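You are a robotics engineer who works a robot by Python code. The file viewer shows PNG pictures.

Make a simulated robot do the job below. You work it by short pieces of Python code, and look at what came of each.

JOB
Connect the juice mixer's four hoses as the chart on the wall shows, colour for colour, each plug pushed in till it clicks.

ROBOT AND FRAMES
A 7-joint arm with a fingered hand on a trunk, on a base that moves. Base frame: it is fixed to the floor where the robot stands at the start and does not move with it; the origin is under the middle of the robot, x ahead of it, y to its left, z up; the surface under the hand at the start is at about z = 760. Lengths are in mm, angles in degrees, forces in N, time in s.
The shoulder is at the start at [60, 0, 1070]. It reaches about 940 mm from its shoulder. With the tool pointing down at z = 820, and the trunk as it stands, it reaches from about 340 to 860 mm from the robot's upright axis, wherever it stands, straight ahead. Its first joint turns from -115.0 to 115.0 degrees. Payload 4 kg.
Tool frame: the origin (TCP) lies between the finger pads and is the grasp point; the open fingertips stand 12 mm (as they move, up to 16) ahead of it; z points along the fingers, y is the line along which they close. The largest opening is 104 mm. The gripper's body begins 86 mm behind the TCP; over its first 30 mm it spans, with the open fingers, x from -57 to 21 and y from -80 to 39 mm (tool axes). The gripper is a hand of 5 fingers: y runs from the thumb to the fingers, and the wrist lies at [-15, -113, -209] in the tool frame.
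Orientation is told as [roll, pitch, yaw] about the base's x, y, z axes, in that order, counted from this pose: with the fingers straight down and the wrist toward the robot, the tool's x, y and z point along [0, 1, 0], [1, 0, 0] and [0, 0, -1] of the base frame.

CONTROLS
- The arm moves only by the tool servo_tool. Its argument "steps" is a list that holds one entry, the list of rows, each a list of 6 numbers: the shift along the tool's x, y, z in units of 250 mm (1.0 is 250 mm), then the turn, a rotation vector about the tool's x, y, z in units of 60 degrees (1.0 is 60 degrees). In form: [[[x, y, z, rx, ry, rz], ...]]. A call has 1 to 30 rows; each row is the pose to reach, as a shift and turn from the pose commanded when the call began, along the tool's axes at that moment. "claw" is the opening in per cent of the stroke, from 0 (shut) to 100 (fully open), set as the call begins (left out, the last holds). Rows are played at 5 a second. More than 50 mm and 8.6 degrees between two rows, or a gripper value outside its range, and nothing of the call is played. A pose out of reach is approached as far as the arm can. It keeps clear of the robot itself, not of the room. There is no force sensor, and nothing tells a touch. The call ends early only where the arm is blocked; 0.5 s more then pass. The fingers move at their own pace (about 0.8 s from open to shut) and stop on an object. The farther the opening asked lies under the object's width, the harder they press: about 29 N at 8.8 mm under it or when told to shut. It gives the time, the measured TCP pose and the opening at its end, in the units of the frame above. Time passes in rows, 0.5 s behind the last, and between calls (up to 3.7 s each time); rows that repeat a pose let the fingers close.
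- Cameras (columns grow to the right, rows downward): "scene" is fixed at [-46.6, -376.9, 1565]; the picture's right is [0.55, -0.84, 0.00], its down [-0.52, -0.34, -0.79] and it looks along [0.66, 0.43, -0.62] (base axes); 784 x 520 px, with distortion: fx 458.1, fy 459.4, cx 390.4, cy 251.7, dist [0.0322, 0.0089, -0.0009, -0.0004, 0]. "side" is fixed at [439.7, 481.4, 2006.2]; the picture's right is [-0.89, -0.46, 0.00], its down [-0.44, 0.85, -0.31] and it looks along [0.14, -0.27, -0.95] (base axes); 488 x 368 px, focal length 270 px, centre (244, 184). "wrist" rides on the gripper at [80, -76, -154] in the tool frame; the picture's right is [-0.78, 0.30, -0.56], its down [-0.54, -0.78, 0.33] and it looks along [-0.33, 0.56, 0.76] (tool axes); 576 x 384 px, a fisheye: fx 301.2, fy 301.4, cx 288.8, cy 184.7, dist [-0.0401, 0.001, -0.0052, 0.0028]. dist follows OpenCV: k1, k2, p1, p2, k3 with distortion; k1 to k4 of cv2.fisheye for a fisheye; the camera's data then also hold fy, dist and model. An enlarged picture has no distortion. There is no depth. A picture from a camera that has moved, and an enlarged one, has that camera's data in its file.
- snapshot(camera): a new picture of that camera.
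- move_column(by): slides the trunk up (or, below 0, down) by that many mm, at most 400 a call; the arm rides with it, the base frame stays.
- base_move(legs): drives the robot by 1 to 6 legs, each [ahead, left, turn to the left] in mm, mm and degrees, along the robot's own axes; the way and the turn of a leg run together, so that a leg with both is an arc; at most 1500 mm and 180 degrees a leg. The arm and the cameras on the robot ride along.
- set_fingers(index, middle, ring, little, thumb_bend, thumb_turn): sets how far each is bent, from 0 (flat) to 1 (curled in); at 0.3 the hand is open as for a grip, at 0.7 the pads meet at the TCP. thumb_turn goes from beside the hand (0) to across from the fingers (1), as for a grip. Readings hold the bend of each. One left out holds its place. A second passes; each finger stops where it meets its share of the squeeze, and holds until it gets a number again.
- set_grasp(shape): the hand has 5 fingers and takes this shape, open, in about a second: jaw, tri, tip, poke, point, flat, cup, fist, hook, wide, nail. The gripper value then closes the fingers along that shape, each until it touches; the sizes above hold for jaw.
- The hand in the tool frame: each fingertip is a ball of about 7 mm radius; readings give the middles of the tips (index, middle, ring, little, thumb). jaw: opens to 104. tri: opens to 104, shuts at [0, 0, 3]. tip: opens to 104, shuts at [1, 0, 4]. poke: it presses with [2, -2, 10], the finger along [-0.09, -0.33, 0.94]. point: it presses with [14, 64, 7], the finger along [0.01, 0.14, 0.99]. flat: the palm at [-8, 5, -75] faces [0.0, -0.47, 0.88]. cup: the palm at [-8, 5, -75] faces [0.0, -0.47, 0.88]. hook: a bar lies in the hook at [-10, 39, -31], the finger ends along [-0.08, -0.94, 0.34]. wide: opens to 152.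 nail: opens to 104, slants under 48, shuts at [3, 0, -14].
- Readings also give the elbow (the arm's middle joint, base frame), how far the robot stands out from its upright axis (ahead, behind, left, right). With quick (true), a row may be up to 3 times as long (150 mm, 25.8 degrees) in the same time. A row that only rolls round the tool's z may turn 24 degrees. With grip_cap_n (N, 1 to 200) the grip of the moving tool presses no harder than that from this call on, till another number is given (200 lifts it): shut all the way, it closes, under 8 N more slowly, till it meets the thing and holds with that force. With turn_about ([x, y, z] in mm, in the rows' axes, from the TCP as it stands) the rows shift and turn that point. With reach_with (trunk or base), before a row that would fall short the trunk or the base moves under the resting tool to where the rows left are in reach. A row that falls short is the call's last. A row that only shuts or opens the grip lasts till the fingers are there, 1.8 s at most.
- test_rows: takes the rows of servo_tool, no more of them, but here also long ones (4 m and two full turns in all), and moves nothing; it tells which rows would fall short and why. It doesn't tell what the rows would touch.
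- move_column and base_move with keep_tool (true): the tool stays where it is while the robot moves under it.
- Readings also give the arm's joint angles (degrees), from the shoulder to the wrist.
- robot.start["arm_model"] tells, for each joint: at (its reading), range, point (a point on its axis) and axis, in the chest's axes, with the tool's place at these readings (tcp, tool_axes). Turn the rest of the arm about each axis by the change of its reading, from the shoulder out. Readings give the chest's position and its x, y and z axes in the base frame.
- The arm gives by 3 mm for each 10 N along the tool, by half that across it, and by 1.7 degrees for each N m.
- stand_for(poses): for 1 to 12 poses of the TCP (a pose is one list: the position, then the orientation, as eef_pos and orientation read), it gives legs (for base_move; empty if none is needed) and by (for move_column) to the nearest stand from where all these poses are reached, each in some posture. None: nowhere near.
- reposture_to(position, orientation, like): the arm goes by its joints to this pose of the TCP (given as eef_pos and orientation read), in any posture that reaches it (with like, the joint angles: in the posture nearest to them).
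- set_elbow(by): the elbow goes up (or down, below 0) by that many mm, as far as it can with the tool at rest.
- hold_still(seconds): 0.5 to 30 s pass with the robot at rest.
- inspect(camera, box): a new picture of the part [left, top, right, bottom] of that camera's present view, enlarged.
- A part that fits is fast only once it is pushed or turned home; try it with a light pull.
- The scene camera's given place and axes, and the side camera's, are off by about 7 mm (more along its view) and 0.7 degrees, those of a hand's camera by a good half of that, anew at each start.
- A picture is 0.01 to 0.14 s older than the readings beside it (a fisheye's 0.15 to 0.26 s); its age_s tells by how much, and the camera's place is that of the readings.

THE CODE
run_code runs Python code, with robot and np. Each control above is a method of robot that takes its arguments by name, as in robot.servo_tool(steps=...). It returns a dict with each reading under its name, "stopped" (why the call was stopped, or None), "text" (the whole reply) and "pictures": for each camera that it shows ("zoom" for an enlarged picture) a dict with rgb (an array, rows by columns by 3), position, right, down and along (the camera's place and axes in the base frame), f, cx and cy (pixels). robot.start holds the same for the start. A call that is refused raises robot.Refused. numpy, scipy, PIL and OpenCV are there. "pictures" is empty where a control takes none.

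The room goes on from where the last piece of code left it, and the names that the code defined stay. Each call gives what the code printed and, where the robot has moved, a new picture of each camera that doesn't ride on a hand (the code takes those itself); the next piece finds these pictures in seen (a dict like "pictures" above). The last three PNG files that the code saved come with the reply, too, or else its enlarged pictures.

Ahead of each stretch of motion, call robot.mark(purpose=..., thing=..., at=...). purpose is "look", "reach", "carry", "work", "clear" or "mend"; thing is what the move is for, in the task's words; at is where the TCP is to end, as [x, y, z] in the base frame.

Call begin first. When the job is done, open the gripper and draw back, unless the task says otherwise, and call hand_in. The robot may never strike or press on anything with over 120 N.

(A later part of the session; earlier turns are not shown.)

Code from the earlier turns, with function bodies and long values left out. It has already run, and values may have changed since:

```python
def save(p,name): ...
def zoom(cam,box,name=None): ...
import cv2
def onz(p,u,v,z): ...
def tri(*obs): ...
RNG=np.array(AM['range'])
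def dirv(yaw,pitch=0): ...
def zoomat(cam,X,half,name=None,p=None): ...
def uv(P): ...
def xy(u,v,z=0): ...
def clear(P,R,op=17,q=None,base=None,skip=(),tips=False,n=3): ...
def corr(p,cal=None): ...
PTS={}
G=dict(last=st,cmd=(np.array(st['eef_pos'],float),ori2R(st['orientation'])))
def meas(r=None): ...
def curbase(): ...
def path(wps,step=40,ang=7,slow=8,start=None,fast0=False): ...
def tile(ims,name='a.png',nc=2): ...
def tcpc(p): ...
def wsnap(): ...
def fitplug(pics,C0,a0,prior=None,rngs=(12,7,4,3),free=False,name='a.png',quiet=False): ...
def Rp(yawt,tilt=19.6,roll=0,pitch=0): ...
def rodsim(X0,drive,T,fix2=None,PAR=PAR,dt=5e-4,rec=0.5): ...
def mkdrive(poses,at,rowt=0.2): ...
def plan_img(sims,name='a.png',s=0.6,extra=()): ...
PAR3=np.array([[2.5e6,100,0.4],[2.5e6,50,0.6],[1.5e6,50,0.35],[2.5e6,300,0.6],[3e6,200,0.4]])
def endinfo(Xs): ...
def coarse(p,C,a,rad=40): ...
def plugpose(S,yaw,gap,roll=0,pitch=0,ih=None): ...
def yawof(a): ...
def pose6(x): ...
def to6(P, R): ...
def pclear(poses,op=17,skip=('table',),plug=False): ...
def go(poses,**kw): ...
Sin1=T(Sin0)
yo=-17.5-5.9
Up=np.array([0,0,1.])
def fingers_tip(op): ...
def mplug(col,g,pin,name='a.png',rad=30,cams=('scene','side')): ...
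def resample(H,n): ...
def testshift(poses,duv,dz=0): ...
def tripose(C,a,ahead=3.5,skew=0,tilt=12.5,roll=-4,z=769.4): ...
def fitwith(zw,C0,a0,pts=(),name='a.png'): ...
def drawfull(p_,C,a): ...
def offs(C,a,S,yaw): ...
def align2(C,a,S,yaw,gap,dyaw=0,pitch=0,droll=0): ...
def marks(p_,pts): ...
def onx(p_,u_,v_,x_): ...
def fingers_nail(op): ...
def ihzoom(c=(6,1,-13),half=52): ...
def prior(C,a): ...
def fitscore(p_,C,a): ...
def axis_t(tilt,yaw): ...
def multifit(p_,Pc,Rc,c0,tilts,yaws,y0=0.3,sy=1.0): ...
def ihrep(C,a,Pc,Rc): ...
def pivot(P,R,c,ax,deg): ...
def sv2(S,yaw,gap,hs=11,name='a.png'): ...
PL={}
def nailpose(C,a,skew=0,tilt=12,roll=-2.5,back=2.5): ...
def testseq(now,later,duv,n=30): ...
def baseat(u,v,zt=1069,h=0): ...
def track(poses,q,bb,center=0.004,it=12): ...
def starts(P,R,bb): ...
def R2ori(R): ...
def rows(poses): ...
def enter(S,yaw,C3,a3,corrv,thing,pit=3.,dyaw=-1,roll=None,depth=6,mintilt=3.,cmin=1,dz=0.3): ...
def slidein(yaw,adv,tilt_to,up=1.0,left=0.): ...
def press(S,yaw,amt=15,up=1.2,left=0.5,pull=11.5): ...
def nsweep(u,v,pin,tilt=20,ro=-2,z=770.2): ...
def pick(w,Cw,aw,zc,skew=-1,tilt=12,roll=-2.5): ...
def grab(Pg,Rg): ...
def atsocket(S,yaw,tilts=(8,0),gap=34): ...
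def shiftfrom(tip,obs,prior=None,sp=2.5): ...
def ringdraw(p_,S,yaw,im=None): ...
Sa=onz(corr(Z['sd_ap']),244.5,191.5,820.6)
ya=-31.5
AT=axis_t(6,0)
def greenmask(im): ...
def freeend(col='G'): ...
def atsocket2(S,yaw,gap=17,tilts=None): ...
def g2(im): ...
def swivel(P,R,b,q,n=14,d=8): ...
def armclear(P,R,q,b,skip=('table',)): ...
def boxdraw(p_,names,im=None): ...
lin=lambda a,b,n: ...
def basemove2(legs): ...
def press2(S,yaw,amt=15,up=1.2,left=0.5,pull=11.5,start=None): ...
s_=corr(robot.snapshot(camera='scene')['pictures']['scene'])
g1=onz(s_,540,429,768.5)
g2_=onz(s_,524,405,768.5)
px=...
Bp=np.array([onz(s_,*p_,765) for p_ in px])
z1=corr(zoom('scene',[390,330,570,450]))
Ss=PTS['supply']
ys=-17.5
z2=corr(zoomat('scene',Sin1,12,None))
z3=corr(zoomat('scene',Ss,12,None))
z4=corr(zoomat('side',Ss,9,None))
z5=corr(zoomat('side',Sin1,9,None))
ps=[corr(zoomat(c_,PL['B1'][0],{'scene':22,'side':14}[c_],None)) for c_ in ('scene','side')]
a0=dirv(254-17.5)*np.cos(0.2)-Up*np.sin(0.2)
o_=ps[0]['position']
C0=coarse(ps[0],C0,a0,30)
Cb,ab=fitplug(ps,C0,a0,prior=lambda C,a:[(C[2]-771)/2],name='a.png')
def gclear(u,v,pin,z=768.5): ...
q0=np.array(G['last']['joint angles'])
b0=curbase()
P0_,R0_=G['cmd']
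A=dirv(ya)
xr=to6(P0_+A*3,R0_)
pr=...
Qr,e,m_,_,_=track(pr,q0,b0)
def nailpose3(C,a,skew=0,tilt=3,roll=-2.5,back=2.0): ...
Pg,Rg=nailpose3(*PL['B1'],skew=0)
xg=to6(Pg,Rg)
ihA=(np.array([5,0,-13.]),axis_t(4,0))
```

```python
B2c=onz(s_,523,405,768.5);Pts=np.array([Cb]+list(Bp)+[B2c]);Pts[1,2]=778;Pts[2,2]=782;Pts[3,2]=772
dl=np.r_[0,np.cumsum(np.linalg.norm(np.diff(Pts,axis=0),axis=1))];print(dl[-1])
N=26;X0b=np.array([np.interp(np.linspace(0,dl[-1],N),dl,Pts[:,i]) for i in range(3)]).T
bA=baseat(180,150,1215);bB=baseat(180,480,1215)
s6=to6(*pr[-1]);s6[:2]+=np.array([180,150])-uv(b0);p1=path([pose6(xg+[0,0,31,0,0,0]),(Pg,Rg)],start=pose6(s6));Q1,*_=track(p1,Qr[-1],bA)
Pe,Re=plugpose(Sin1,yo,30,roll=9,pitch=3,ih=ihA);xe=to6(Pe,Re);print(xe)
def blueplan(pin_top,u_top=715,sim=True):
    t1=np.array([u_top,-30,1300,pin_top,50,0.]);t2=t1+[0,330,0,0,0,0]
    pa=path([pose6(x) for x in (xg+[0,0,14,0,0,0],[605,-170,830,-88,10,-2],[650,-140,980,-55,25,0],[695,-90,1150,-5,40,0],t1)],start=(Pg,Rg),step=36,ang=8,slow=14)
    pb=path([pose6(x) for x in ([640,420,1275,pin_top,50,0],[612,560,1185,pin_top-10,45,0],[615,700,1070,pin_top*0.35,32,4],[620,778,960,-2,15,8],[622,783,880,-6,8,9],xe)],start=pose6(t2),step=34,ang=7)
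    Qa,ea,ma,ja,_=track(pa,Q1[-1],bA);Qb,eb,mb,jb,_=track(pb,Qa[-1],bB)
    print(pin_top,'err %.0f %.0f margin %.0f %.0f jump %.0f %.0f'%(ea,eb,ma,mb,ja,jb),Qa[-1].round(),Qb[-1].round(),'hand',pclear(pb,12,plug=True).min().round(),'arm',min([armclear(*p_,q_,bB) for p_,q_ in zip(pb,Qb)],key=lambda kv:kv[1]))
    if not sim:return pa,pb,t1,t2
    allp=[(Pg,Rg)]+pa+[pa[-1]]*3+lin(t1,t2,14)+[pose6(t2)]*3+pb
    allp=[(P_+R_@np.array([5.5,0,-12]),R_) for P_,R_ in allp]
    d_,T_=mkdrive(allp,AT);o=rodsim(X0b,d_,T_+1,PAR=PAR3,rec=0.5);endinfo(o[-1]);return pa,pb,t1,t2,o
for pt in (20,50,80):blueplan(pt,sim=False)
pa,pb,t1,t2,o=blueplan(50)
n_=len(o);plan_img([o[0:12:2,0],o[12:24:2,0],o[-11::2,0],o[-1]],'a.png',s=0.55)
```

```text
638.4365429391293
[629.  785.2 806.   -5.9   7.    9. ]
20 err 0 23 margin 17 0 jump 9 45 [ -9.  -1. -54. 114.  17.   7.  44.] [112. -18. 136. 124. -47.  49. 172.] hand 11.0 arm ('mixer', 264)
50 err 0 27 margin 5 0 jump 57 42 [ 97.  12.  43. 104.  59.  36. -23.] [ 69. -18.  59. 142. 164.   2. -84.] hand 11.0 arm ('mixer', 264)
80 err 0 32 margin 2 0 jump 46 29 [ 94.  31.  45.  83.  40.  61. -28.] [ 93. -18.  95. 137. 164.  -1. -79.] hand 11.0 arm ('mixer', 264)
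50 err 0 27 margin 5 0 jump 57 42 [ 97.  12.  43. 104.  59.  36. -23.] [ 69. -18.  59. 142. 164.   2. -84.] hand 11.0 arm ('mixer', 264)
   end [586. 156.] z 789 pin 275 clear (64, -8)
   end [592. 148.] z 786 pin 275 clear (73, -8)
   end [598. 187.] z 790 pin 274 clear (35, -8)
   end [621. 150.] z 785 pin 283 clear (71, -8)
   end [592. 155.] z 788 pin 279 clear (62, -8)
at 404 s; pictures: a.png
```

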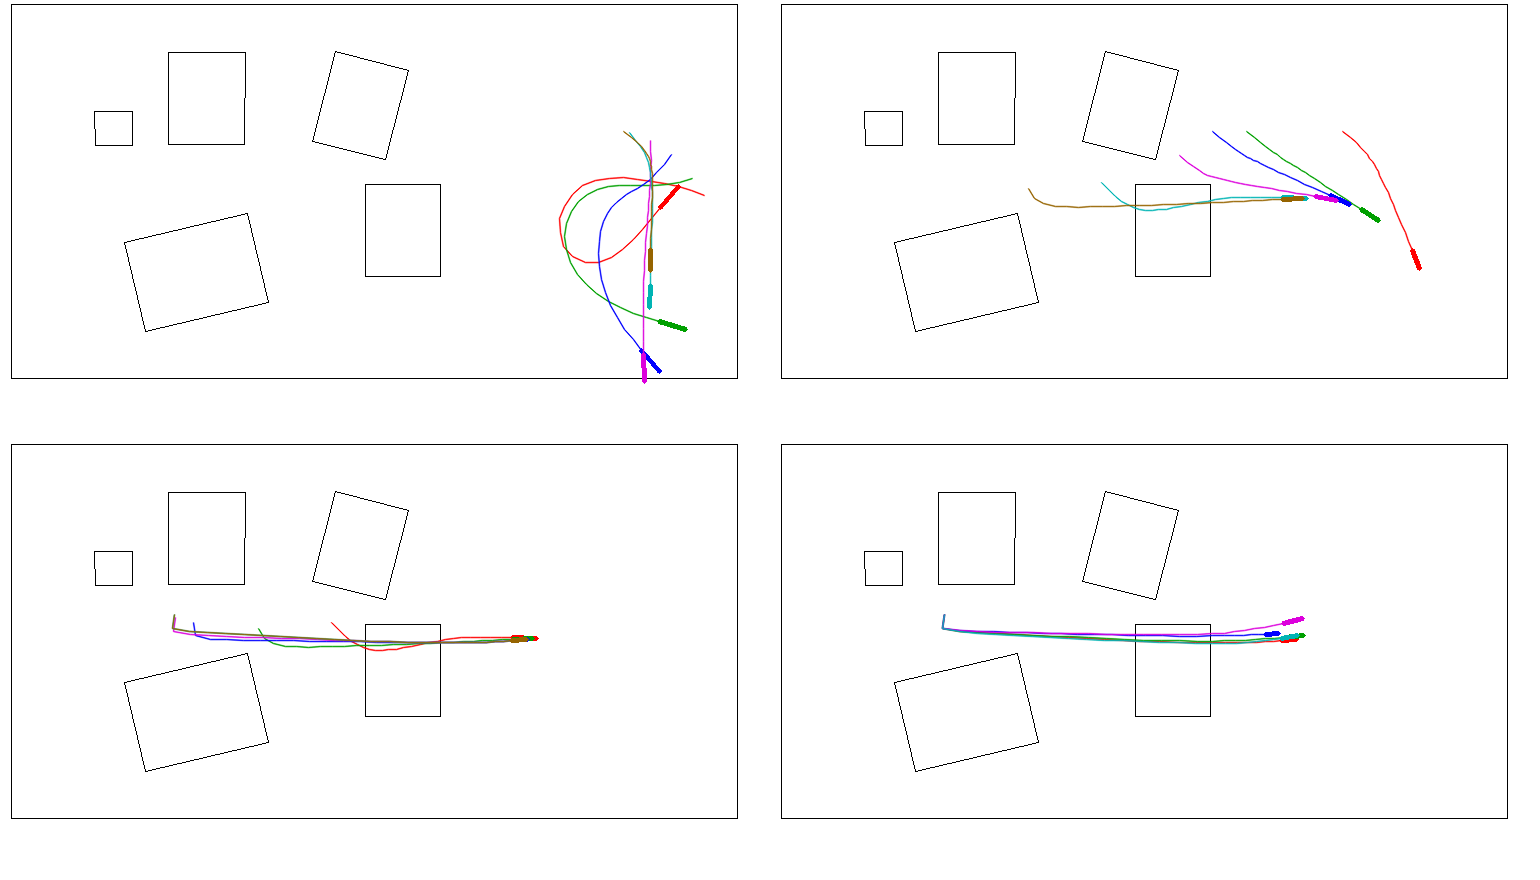

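```python
def blueplan(pin_top,sA=(130,100),sB=(100,480),u_top=790,v_top=-60,du=0,sim=True,zt=1215,ztop=1300):
    bA=baseat(*sA,zt);bB=baseat(*sB,zt);duv=np.array(sB)-sA
    s6=to6(*pr[-1]);s6[:2]+=np.array(sA)-uv(b0);p1=path([pose6(xg+[0,0,31,0,0,0]),(Pg,Rg)],start=pose6(s6));Q1,e1,m1_,_,_=track(p1,Qr[-1],bA)
    t1=np.array([u_top,v_top,ztop,pin_top,48,0.]);t2=t1+[*duv,0,0,0,0]
    pa=path([pose6(x) for x in (xg+[0,0,14,0,0,0],[610,-170,830,-88,10,-2],[675,-140,980,-58,25,0],[745,-100,1150,-15,40,0],t1)],start=(Pg,Rg),step=36,ang=8,slow=14)
    pb=path([pose6(x) for x in ([690+du,420,1270,pin_top,48,0],[655+du,560,1185,pin_top-5,44,0],[640+du*0.5,700,1070,pin_top*0.35,32,4],[628,778,960,-2,16,8],[626,783,880,-6,9,9],xe)],start=pose6(t2),step=34,ang=7)
    Qa,ea,ma,ja,_=track(pa,Q1[-1],bA);Qb,eb,mb,jb,_=track(pb,Qa[-1],bB)
    print(pin_top,sA,sB,'err %.0f %.0f %.0f margin %.0f %.0f %.0f jump %.0f %.0f'%(e1,ea,eb,m1_,ma,mb,ja,jb),Qa[-1].round(),Qb[-1].round(),'hand',pclear(pa,12,plug=True).min().round(),pclear(pb,12,plug=True).min().round(),'arm',min([armclear(*p_,q_,bB) for p_,q_ in zip(pb,Qb)],key=lambda kv:kv[1]))
    if not sim:return pa,pb,t1,t2
    allp=[(Pg,Rg)]+pa+[pa[-1]]*3+lin(t1,t2,14)+[pose6(t2)]*3+pb
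    allp=[(P_+R_@np.array([5.5,0,-12]),R_) for P_,R_ in allp]
    d_,T_=mkdrive(allp,AT);o=rodsim(X0b,d_,T_+1,PAR=PAR3,rec=0.5);endinfo(o[-1]);return pa,pb,t1,t2,o
for pt in (0,25,45):
    for sA,sB in (((130,100),(100,480)),((130,100),(40,480)),((130,100),(100,400))):blueplan(pt,sA,sB,sim=False,u_top=760+sA[0]-sB[0] if sB[0]>50 else 830)
pa,pb,t1,t2,o=blueplan(25)
plan_img([o[0:12:2,0],o[12:24:2,0],o[-11::2,0],o[-1]],'a.png',s=0.55)
```

```text
0 (130, 100) (100, 480) err 0 0 0 margin 24 26 42 jump 7 8 [-24.  39. -76.  91.  21.  24.  81.] [-48.  92. -56.  60.  41.  66. 124.] hand 106.0 15.0 arm ('mixer', 62)
0 (130, 100) (40, 480) err 0 0 0 margin 24 26 41 jump 7 7 [-18.  44. -72.  82.  23.  27.  83.] [-38.  95. -56.  43.  38.  72. 126.] hand 66.0 15.0 arm ('mixer', 59)
0 (130, 100) (100, 400) err 0 0 0 margin 24 26 37 jump 7 7 [-24.  39. -76.  91.  21.  24.  81.] [-46.  97. -59.  40.  43.  78. 134.] hand 106.0 15.0 arm ('mixer', 58)
25 (130, 100) (100, 480) err 0 0 0 margin 24 26 29 jump 13 21 [ 19.  18. -22.  93.  26.  13.  41.] [-47.  90. -50.  60.  35.  64. 126.] hand 108.0 15.0 arm ('mixer', 64)
25 (130, 100) (40, 480) err 0 0 0 margin 24 26 37 jump 12 13 [ 18.  24. -24.  85.  26.  15.  43.] [-37.  95. -55.  43.  36.  71. 127.] hand 68.0 15.0 arm ('mixer', 59)
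25 (130, 100) (100, 400) err 0 0 0 margin 24 26 31 jump 13 17 [ 19.  18. -22.  93.  26.  13.  41.] [-44.  95. -52.  40.  34.  76. 136.] hand 108.0 15.0 arm ('mixer', 60)
45 (130, 100) (100, 480) err 0 0 0 margin 24 26 24 jump 22 15 [62. 23. 22. 87. 40. 23.  4.] [ -6.  83.  34.  60. 117. -74. -11.] hand 113.0 15.0 arm ('mixer', 70)
45 (130, 100) (40, 480) err 0 0 0 margin 24 26 32 jump 19 21 [54. 28. 16. 79. 36. 24.  9.] [-40. 101. -72.  43.  55.  76. 122.] hand 73.0 15.0 arm ('mixer', 53)
45 (130, 100) (100, 400) err 0 0 0 margin 24 26 22 jump 22 54 [62. 23. 22. 87. 40. 23.  4.] [-43.  94. -48.  40.  30.  75. 137.] hand 113.0 15.0 arm ('mixer', 61)
25 (130, 100) (100, 480) err 0 0 0 margin 24 26 29 jump 13 21 [ 19.  18. -22.  93.  26.  13.  41.] [-47.  90. -50.  60.  35.  64. 126.] hand 108.0 15.0 arm ('mixer', 64)
   end [638. 318.] z 768 pin 281 clear (-28, 0)
   end [636. 332.] z 768 pin 280 clear (-38, 8)
   end [637. 328.] z 768 pin 281 clear (-36, 8)
   end [635. 309.] z 768 pin 277 clear (-26, 0)
   end [638. 320.] z 768 pin 281 clear (-29, 0)
at 404 s; pictures: a.png
```

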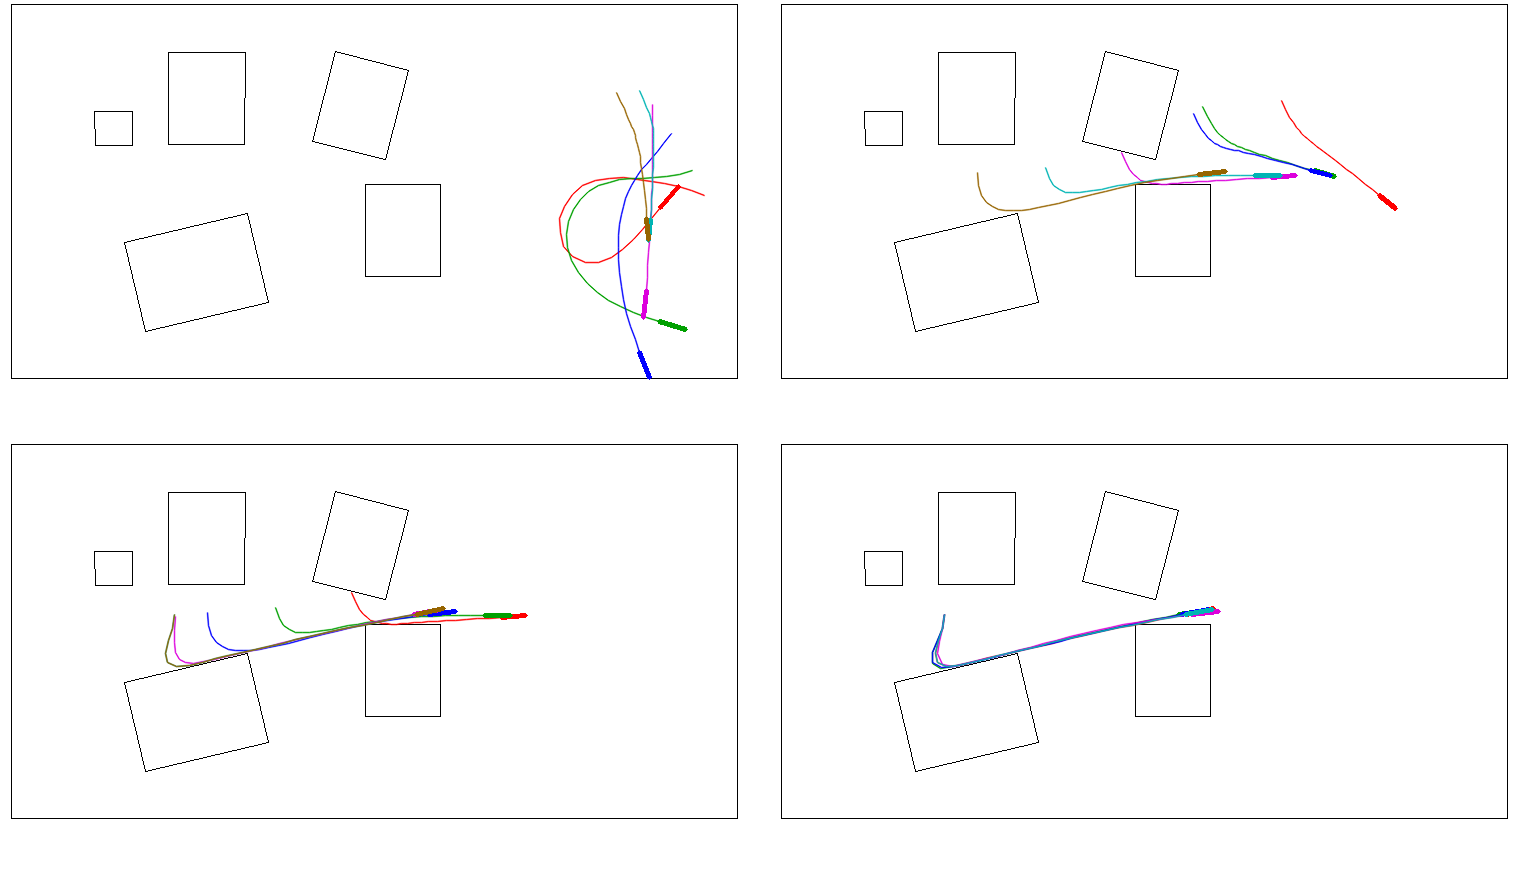

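```python
N=27;X0b=np.array([np.interp(np.linspace(0,dl[-1],N),dl,Pts[:,i]) for i in range(3)]).T
def blueplan2(pin_top=5,sA=(130,100),sB=(100,480),t1=(800,-110,1345),way=None,sim=True,zt=1215):
    bA=baseat(*sA,zt);bB=baseat(*sB,zt);duv=np.array(sB)-sA
    s6=to6(*pr[-1]);s6[:2]+=np.array(sA)-uv(b0);p1=path([pose6(xg+[0,0,31,0,0,0]),(Pg,Rg)],start=pose6(s6));Q1,e1,m1_,_,_=track(p1,Qr[-1],bA)
    t1=np.array([*t1,pin_top,52,0.]);t2=t1+[*duv,0,0,0,0]
    pa=path([pose6(x) for x in (xg+[0,0,14,0,0,0],[615,-172,830,-88,10,-2],[690,-155,980,-60,26,0],[760,-130,1160,-25,42,0],t1)],start=(Pg,Rg),step=36,ang=8,slow=14)
    way=way or ([715,400,1290,pin_top,50,0],[680,540,1190,pin_top,46,0],[655,680,1065,2,34,4],[634,765,955,-2,17,8],[628,780,880,-6,9,9])
    pb=path([pose6(x) for x in (*way,xe)],start=pose6(t2),step=34,ang=7)
    Qa,ea,ma,ja,_=track(pa,Q1[-1],bA);Qb,eb,mb,jb,_=track(pb,Qa[-1],bB)
    print(pin_top,sA,sB,'err %.0f %.0f %.0f margin %.0f %.0f %.0f jump %.0f %.0f'%(e1,ea,eb,m1_,ma,mb,ja,jb),Qa[-1].round(),Qb[-1].round(),'hand',pclear(pa,12,plug=True).min().round(),pclear(pb,12,plug=True).round(),'arm',min([armclear(*p_,q_,bB) for p_,q_ in zip(pb,Qb)],key=lambda kv:kv[1]))
    if not sim:return pa,pb,t1,t2
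    allp=[(Pg,Rg)]+pa+[pa[-1]]*3+lin(t1,t2,14)+[pose6(t2)]*3+pb
    allp=[(P_+R_@np.array([5.5,0,-12]),R_) for P_,R_ in allp]
    d_,T_=mkdrive(allp,AT);o=rodsim(X0b,d_,T_+1,PAR=PAR3,rec=0.5);endinfo(o[-1]);return pa,pb,t1,t2,o
pa,pb,t1,t2,o=blueplan2();print(PAR3)
plan_img([o[0:12:2,0],o[12:24:2,0],o[-11::2,0],o[-1]],'a.png',s=0.55)
for k in range(len(o)-14,len(o)):print(uv(o[k,0,0]).round(),o[k,0,0,2].round(),uv(o[k,0,-2]).round())
```

```text
5 (130, 100) (100, 480) err 0 0 0 margin 24 26 41 jump 6 9 [-10.  30. -63.  86.  23.  20.  69.] [-48.  91. -55.  60.  40.  65. 124.] hand 97.0 [134. 145. 158. 169. 179. 188. 195. 201. 207. 206. 178. 150. 122.  94.
  69.  46.  36.  36.  28.  24.  19.  16.  16.  17.  19.  20.] arm ('mixer', 63)
   end [645. 267.] z 768 pin 279 clear (-11, -8)
   end [643. 267.] z 768 pin 279 clear (-12, -8)
   end [654. 284.] z 768 pin 283 clear (-13, 0)
   end [643. 256.] z 768 pin 277 clear (-10, -8)
   end [643. 267.] z 768 pin 279 clear (-12, -8)
[[2500000.      100.        0.4]
 [2500000.       50.        0.6]
 [1500000.       50.        0.3]
 [2500000.      300.        0.6]
 [3000000.      200.        0.4]]
[764. 269.] 1357.0 [659.  91.]
[740. 321.] 1338.0 [658.  96.]
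[711. 393.] 1305.0 [656. 132.]
[692. 463.] 1262.0 [652. 161.]
[678. 529.] 1211.0 [647. 190.]
[666. 593.] 1159.0 [645. 215.]
[657. 655.] 1103.0 [643. 240.]
[646. 712.] 1043.0 [642. 260.]
[636. 761.] 975.0 [642. 276.]
[631. 777.] 893.0 [642. 276.]
[632. 782.] 830.0 [644. 270.]
[633. 783.] 818.0 [645. 267.]
[633. 783.] 818.0 [645. 267.]
[633. 783.] 818.0 [645. 267.]
at 404 s; pictures: a.png
```

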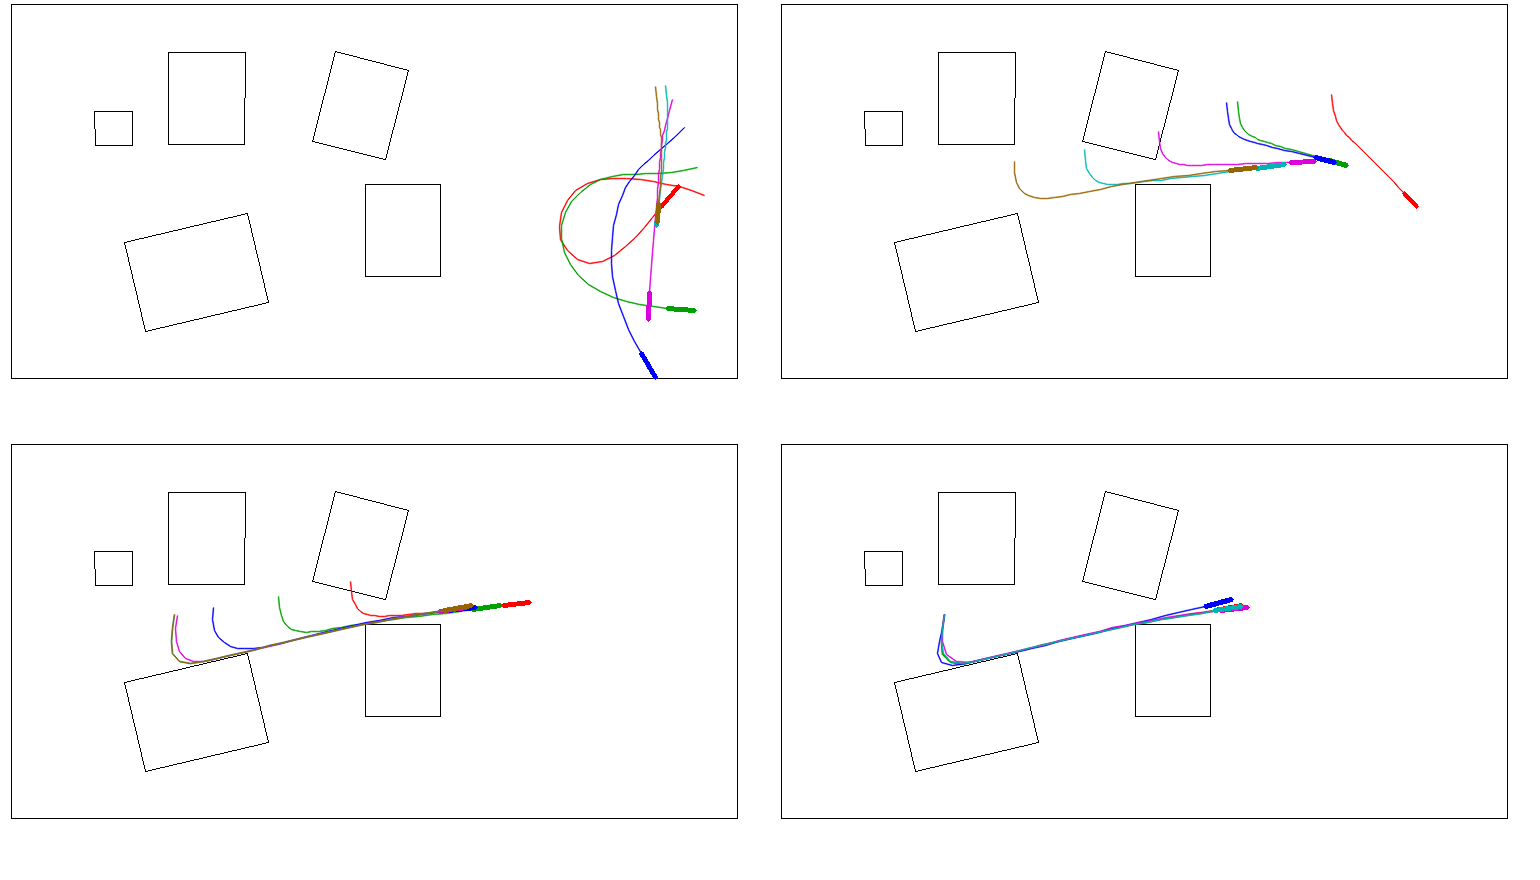

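```python
P0_,R0_=G['cmd'];A=dirv(ya)
robot.mark(purpose='clear',thing='green hose plug at the apple carton',at=[float(x) for x in pr[-1][0]])
go([(P0_+A*3,R0_)]*2,claw=28)
go(pr,claw=27)
z2=corr(zoomat('side',Sa-A*15,9,None));w=wsnap();z3=corr(zoomat('wrist',Sa-A*15,40,None,w))
tile([cv2.resize(drawfull(z2,Sa-A*13.55,A),None,fx=1.5,fy=1.5),drawfull(z3,Sa-A*13.55,A),z3['rgb']],'a.png',3)
```

```text
t 405.1 pos [774.7, 242.1, 806.4] ori [14.9, -19.0, -124.2] w 32.1 q [-29.1, 101.0, -58.0, 80.7, 21.5, 44.4, 122.8] base [293.7, 502.8, -0.0] 1215.8 stopped None
t 407.2 pos [738.4, 282.2, 990.4] ori [10.1, -3.9, -135.4] w 28.1 q [-31.3, 67.4, -63.9, 99.9, 20.7, 53.5, 107.7] base [293.7, 502.8, -0.0] 1215.8 stopped None
at 407 s; pictures: scene, side
```

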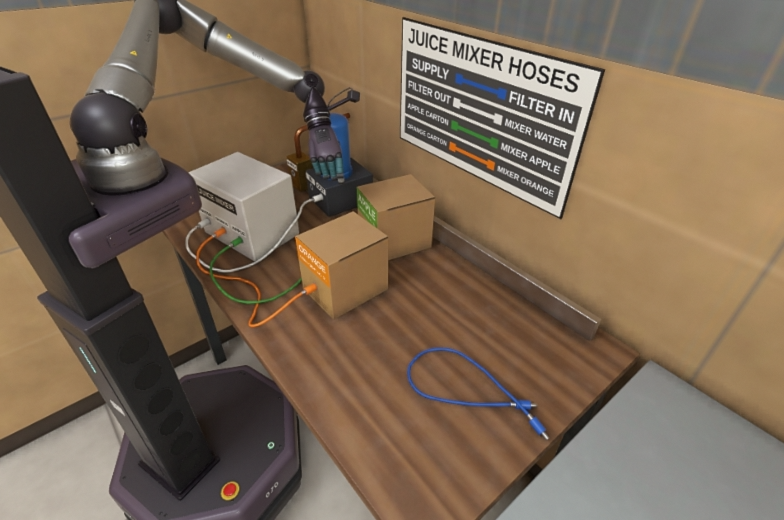

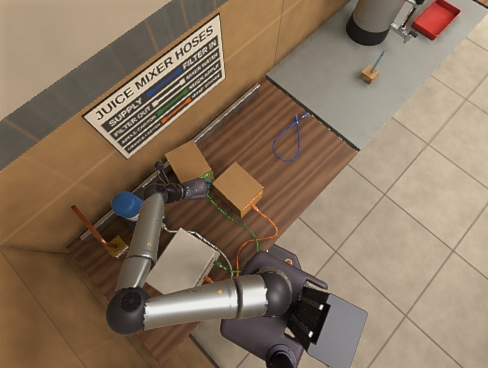

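```python
w=wsnap();z3=corr(zoomat('wrist',Sa-A*15,40,None,w));z2=corr(zoomat('side',Sa-A*15,9,None))
tile([cv2.resize(drawfull(z2,Sa-A*13.55,A),None,fx=1.5,fy=1.5),drawfull(z3,Sa-A*13.55,A),z3['rgb']],'d.png',3)
import os; print([(f_,os.path.getmtime(f_)) for f_ in ('a.png','d.png')])
```

```text
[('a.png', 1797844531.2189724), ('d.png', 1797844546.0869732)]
at 407 s; pictures: none, as the robot has not moved
```

```python
print(os.getcwd(),os.path.abspath('d.png'),len(os.listdir('.')));import shutil;print(shutil.disk_usage('.'))
print(sorted(os.listdir('.'))[-20:]);print(os.path.getsize('d.png'))
```

```text
/workdir/runs/start0 /workdir/runs/start0/d.png 69
usage(total=270553174016, used=2182680576, free=84928598016)
['w0e.png', 'w1a.png', 'w1b.png', 'w1c.png', 'w1d.png', 'w1s.png', 'w2a.png', 'w2s.png', 'w3.png', 'w4.png', 'w5.png', 'w6.png', 'w6c.png', 'w7.png', 'w8.png', 'x.png', 'y.png', 'z1.png.png', 'z2.png', 'zs.png']
802928
at 407 s; pictures: none, as the robot has not moved
```

View /workdir/runs/start0/d.png

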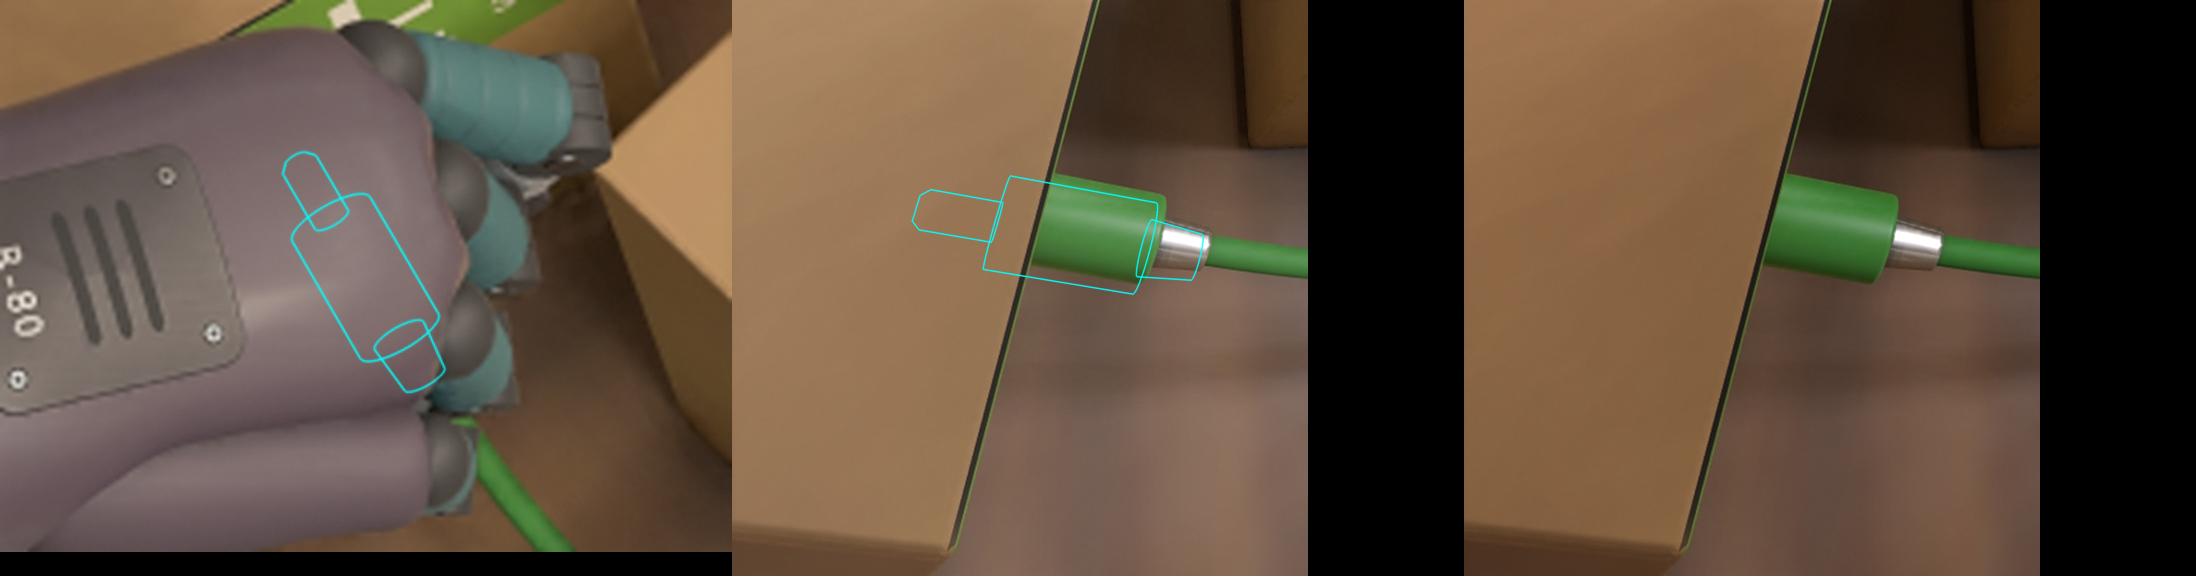

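```python
robot.mark(purpose='reach',thing='blue hose plug',at=[float(x) for x in Pg])
sA=np.array([120,100.]);basemove2([sA-uv(curbase())])
z2=corr(zoomat('side',Sa-A*15,9,None))
tile([cv2.resize(drawfull(z2,Sa-A*13.55,A),None,fx=1.5,fy=1.5),cv2.resize(z2['rgb'],None,fx=1.5,fy=1.5)],'a.png')
p1=path([pose6([603,-110,900,-75,6,-3]),pose6(xg+[0,0,31,0,0,0])]);Q1,e,m_,_,_=track(p1,np.array(G['last']['joint angles']),curbase());print(e,m_,Q1[-1].round(),pclear(p1,27).min(),[armclear(*p_,q_,curbase())[1] for p_,q_ in zip(p1,Q1)])
print(robot.test_rows(steps=[rows(p1+[(Pg,Rg)])])['text'][:200])
```

```text
t 410.3 pos [589.7, -155.9, 992.1] ori [10.0, -3.9, -135.7] w 28.1 q [-31.3, 67.4, -63.9, 99.9, 20.7, 53.6, 107.7] base [145.4, 64.8, -0.1] 1214.8 stopped None
base uv [119.2 105.5] hand [609.3  28.6 992.1 -28.2  10.   -3.9]
2.360347945768634e-06 23.533482709538262 [ 27.  99. -56.  41.  42.  91. 147.] 163.72673199254808 [257, 244, 229, 216, 203, 192, 182, 175, 170, 168, 168, 169, 169]
every row is in reach
fingertips at the last pose, as now bent (base frame): [[495.0, -339.0, 771.0], [524.0, -340.0, 803.0], [535.0, -326.0, 810.0], [541.0, -316.0, 817.0], [535.0, -358.0, 771.0]]
at 410 s; pictures: scene, side, a.png
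```

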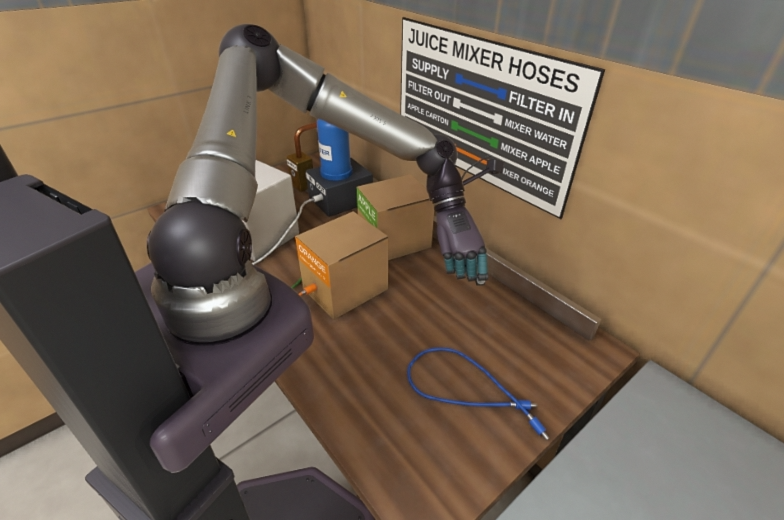

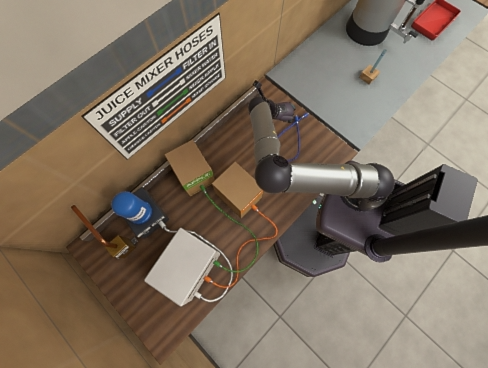

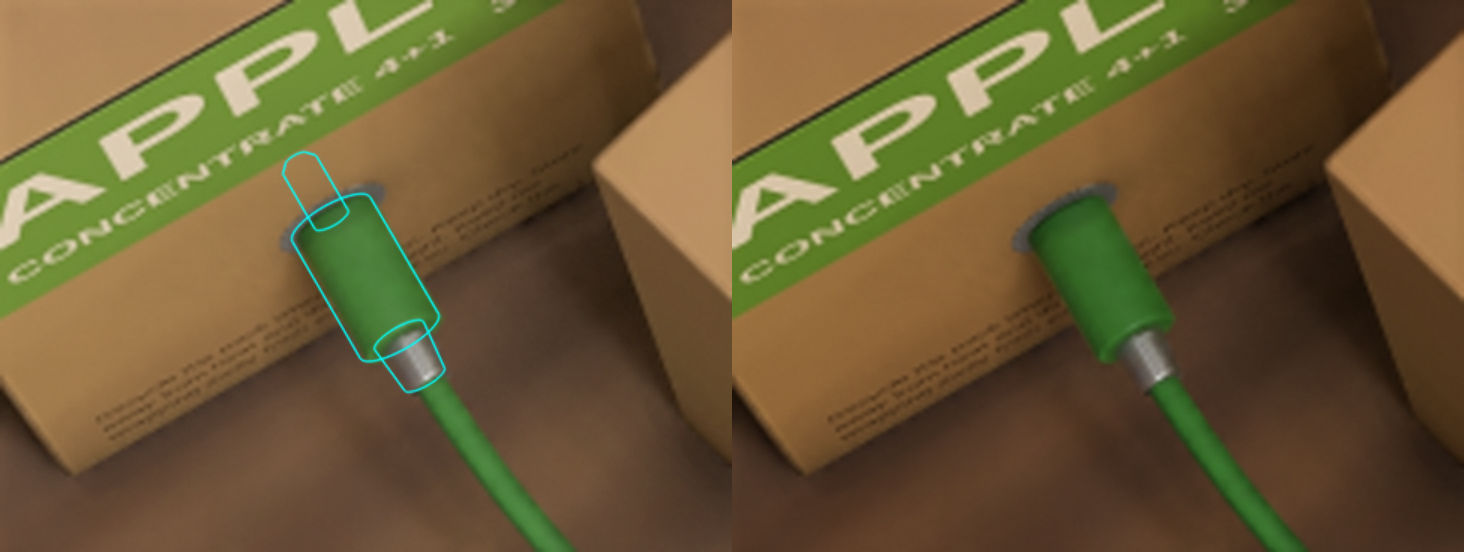

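```python
go(p1,claw=27)
w=wsnap();Pc,Rc=tcpc(w);pw=corr(zoomat('wrist',Cb,55,None,w))
Cw,aw=fitplug([pw],coarse(pw,Cb,ab,40),ab,prior=lambda C,a:[(C[2]-771.3)/0.7,(a[2]-ab[2])/0.03],name='a.png')
print('plug',uv(Cw),Cw[2],(yawof(aw)+17.5),'tool',Rc.T@(Cw-Pc),'cam-meas',Pc-meas()[0],'meas-cmd',meas()[0]-G['cmd'][0],G['last']['fingertips'])
```

```text
t 414.2 pos [513.7, -346.9, 786.3] ori [2.9, -2.7, 155.2] w 28.1 q [27.7, 98.2, -53.5, 41.5, 39.9, 90.6, 147.0] base [145.3, 64.6, -0.1] 1215.5 stopped None
C [ 508.7 -349.3  771.2] yaw -110.5 pitch -10.7 rms 0.51 sd [0.2 0.3 0.5 0.6 1.1]
plug [ 590.2 -180.2] 771.1715359120178 -92.9821882547543 tool [ 5.   3.6 16.2] cam-meas [1.2 1.  0.6] meas-cmd [-0.8  0.6 -3.2] [[1.6, 21.6, -13.5], [-7.5, -3.8, -47.2], [-24.8, -6.6, -55.1], [-36.2, -8.2, -61.7], [2.3, -22.5, -14.3]]
at 414 s; pictures: scene, side, a.png
```

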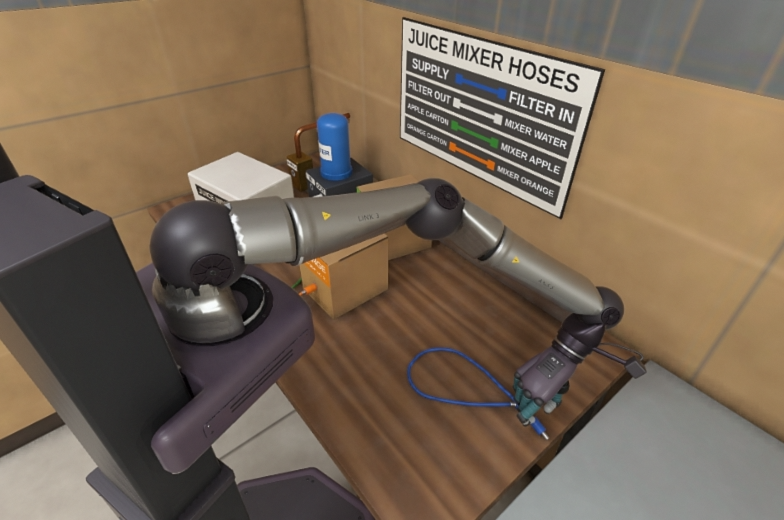

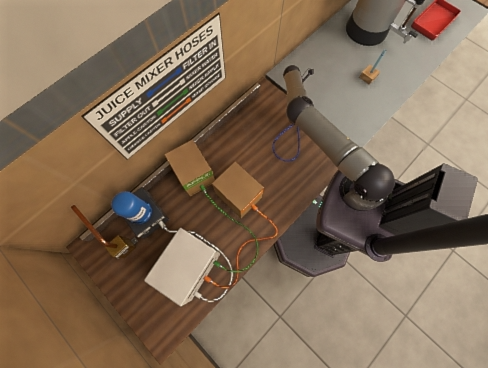

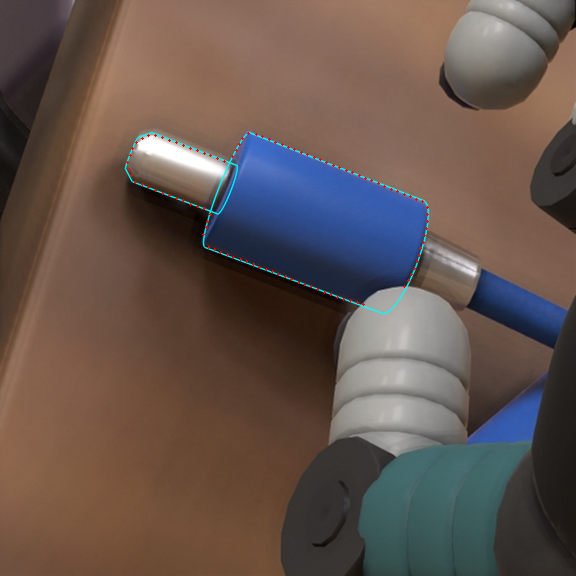

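```python
aw2=dirv(-95-17.5)*np.cos(0.19)-Up*np.sin(0.19)
Pt,Rg=nailpose3(Cw,aw2,skew=-1,tilt=2,back=1.8);Pg=G['cmd'][0]+(Pt-Pc)-Up*0.6;print(to6(Pt,Rg),to6(Pg,Rg))
robot.mark(purpose='reach',thing='blue hose plug',at=[float(x) for x in Pg])
ok=grab(Pg,Rg);print(ok)
w=wsnap();Pc,Rc=tcpc(w);C3,a3=multifit(G['za'],Pc,Rc,(4.5,0,-13),(13,6),(0,));ihrep(C3,a3,Pc,Rc);save(drawfull(G['za'],C3,a3),'a.png')
```

```text
[ 591.4 -177.   758.   -96.     2.    -2.5] [ 591.4 -178.7  759.9  -96.     2.    -2.5]
t 415.4 pos [511.8, -348.1, 759.7] ori [2.2, -2.8, 156.5] w 28.1 q [30.0, 101.8, -52.7, 36.5, 39.8, 90.3, 147.9] base [145.3, 64.6, -0.1] 1215.5 stopped None
down [ 592.8 -178.1  759.7  -96.     2.2   -2.8]
t 417.3 pos [511.7, -348.1, 759.5] ori [2.2, -2.8, 156.5] w 9.9 q [30.0, 101.8, -52.7, 36.5, 39.8, 90.2, 147.8] base [145.3, 64.6, -0.1] 1215.5 stopped None
shut [ 592.7 -178.1  759.5  -96.     2.2   -2.8] [[3.4, 11.4, -12.4], [3.5, -13.6, -15.0]]
True
scores [np.int64(77), np.int64(35)]
tool c [  5.3   0.6 -12.5] tilt 7.8 yaw -6.8 tip [32.6 -2.7 -8.7]
at 417 s; pictures: scene, side, a.png
```

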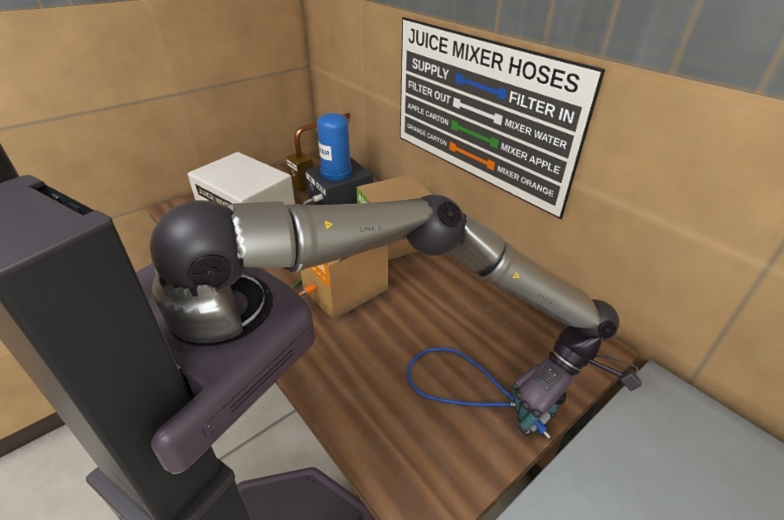

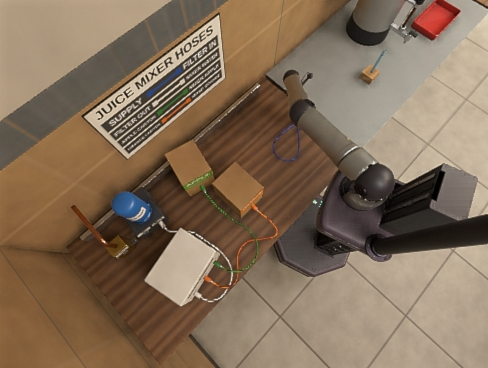

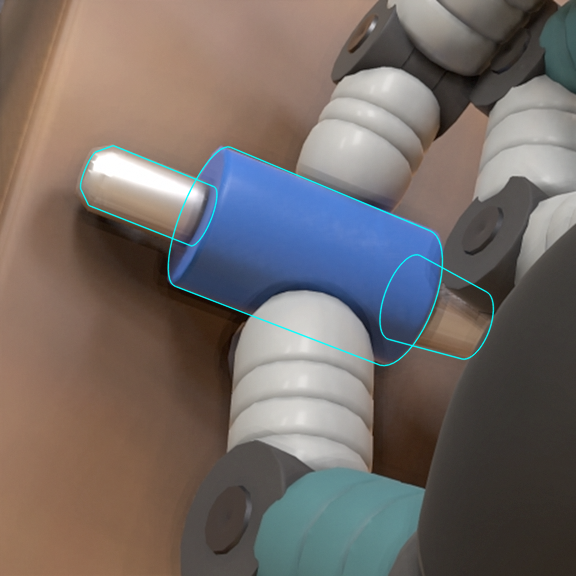

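```python
xg=to6(Pg,Rg);t1=np.array([810,-110,1345,5,52,0.])
wa=[xg+[0,0,14,0,0,0],[612,-172,830,-88,10,-2],[685,-155,980,-60,26,0],[760,-130,1160,-25,42,0],t1]
pa=path([pose6(x) for x in wa],step=34,ang=7.5,slow=12)
Qa,e,m_,j_,_=track(pa,np.array(G['last']['joint angles']),curbase());print(e,m_,j_,pclear(pa,12,plug=True).min());print(robot.test_rows(steps=[rows(pa[:30])])['text'][:100],len(pa))
robot.mark(purpose='carry',thing='blue hose plug',at=[float(x) for x in Pe])
go(path([pose6(x) for x in wa[:4]],step=34,ang=7.5,slow=16))
zb=ihzoom();w=wsnap();Pc,Rc=tcpc(w);C3,a3=multifit(zb,Pc,Rc,(5.5,0,-12),(10,0),(0,-5));ihrep(C3,a3,Pc,Rc);print(G['last']['fingertips'])
z1=corr(zoomat('scene',xy(620,-50,850),200,None));tile([z1['rgb'],drawfull(zb,C3,a3)],'a.png')
```

```text
6.956150370772019e-06 25.50637470727129 5.9353374134058825 86.76196725587423
every row is in reach
fingertips at the last pose, as now bent (base frame): [[728.0, -357.0, 1354.0 21
t 421.5 pos [686.8, -353.2, 1161.1] ori [42.1, 0.0, -132.5] w 9.8 q [-14.9, 62.6, -74.8, 86.5, 22.0, 33.9, 106.5] base [145.3, 64.6, -0.1] 1215.9 stopped None
scores [np.int64(77), np.int64(76), np.int64(71), np.int64(39)]
tool c [  6.3  -0.4 -13.7] tilt 8.3 yaw -5.1 tip [33.6 -2.8 -9.7]
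[[3.4, 11.4, -12.4], [-7.5, -3.6, -59.6], [-25.7, -5.2, -64.7], [-37.2, -4.5, -70.8], [3.5, -13.6, -15.0]]
at 422 s; pictures: scene, side, a.png
```

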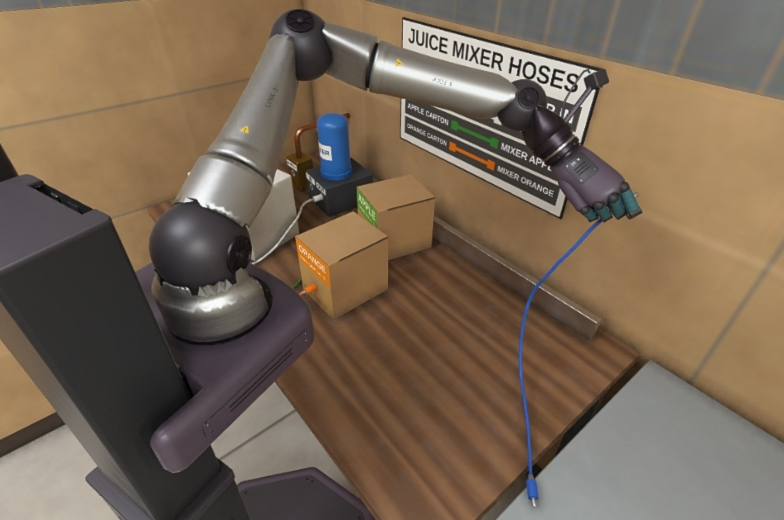

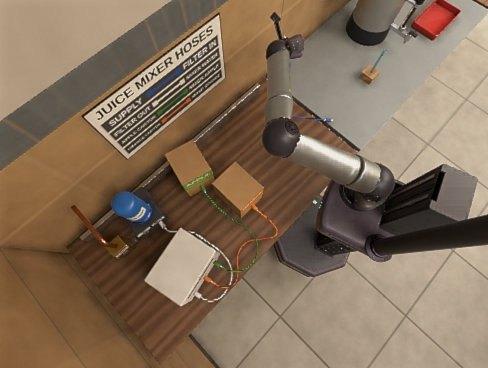

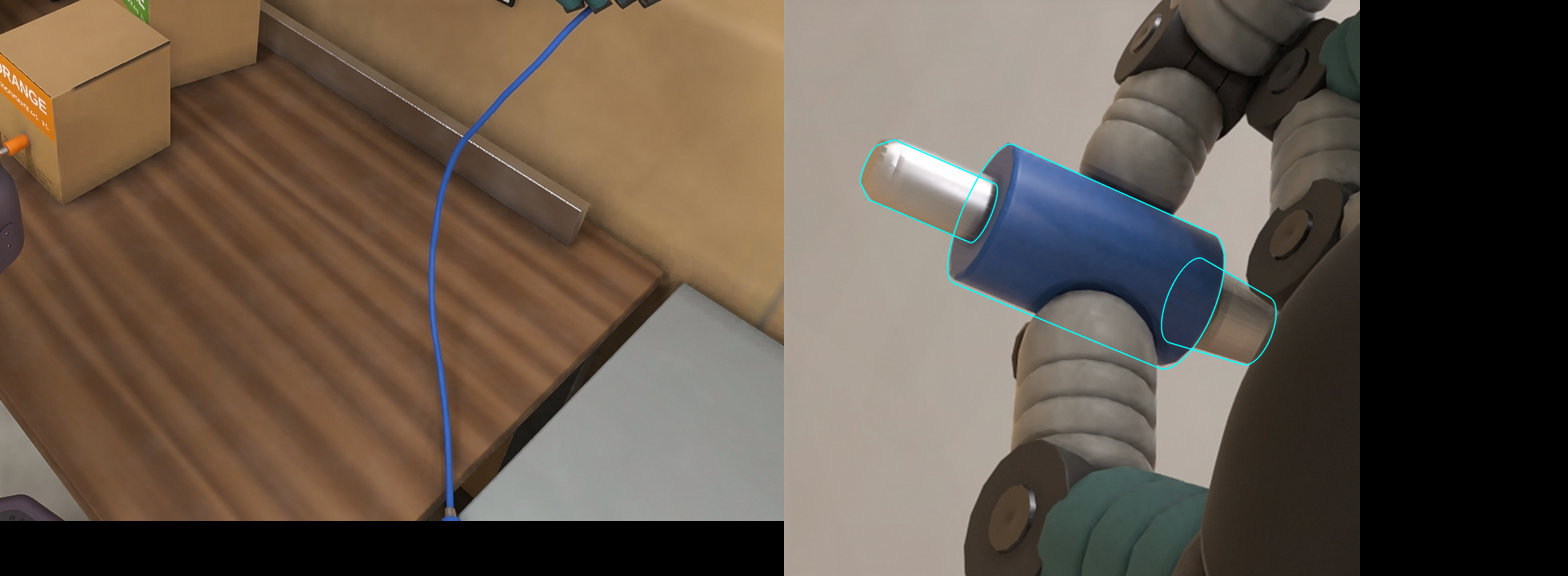

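```python
z1=corr(zoom('scene',[480,445,590,519]));z2=corr(zoom('side',[300,98,360,143]));tile([z1['rgb'],cv2.resize(z2['rgb'],None,fx=1.4,fy=1.4)],'a.png')
s_=corr(robot.snapshot(camera='scene')['pictures']['scene']);d_=corr(robot.snapshot(camera='side')['pictures']['side'])
X,e=tri((s_,532,490),(d_,327,121));print(uv(X),X[2],e)
```

```text
[ 494.9 -243.8] 761.0413875375154 [0.5, 0.5]
at 422 s; pictures: a.png
```

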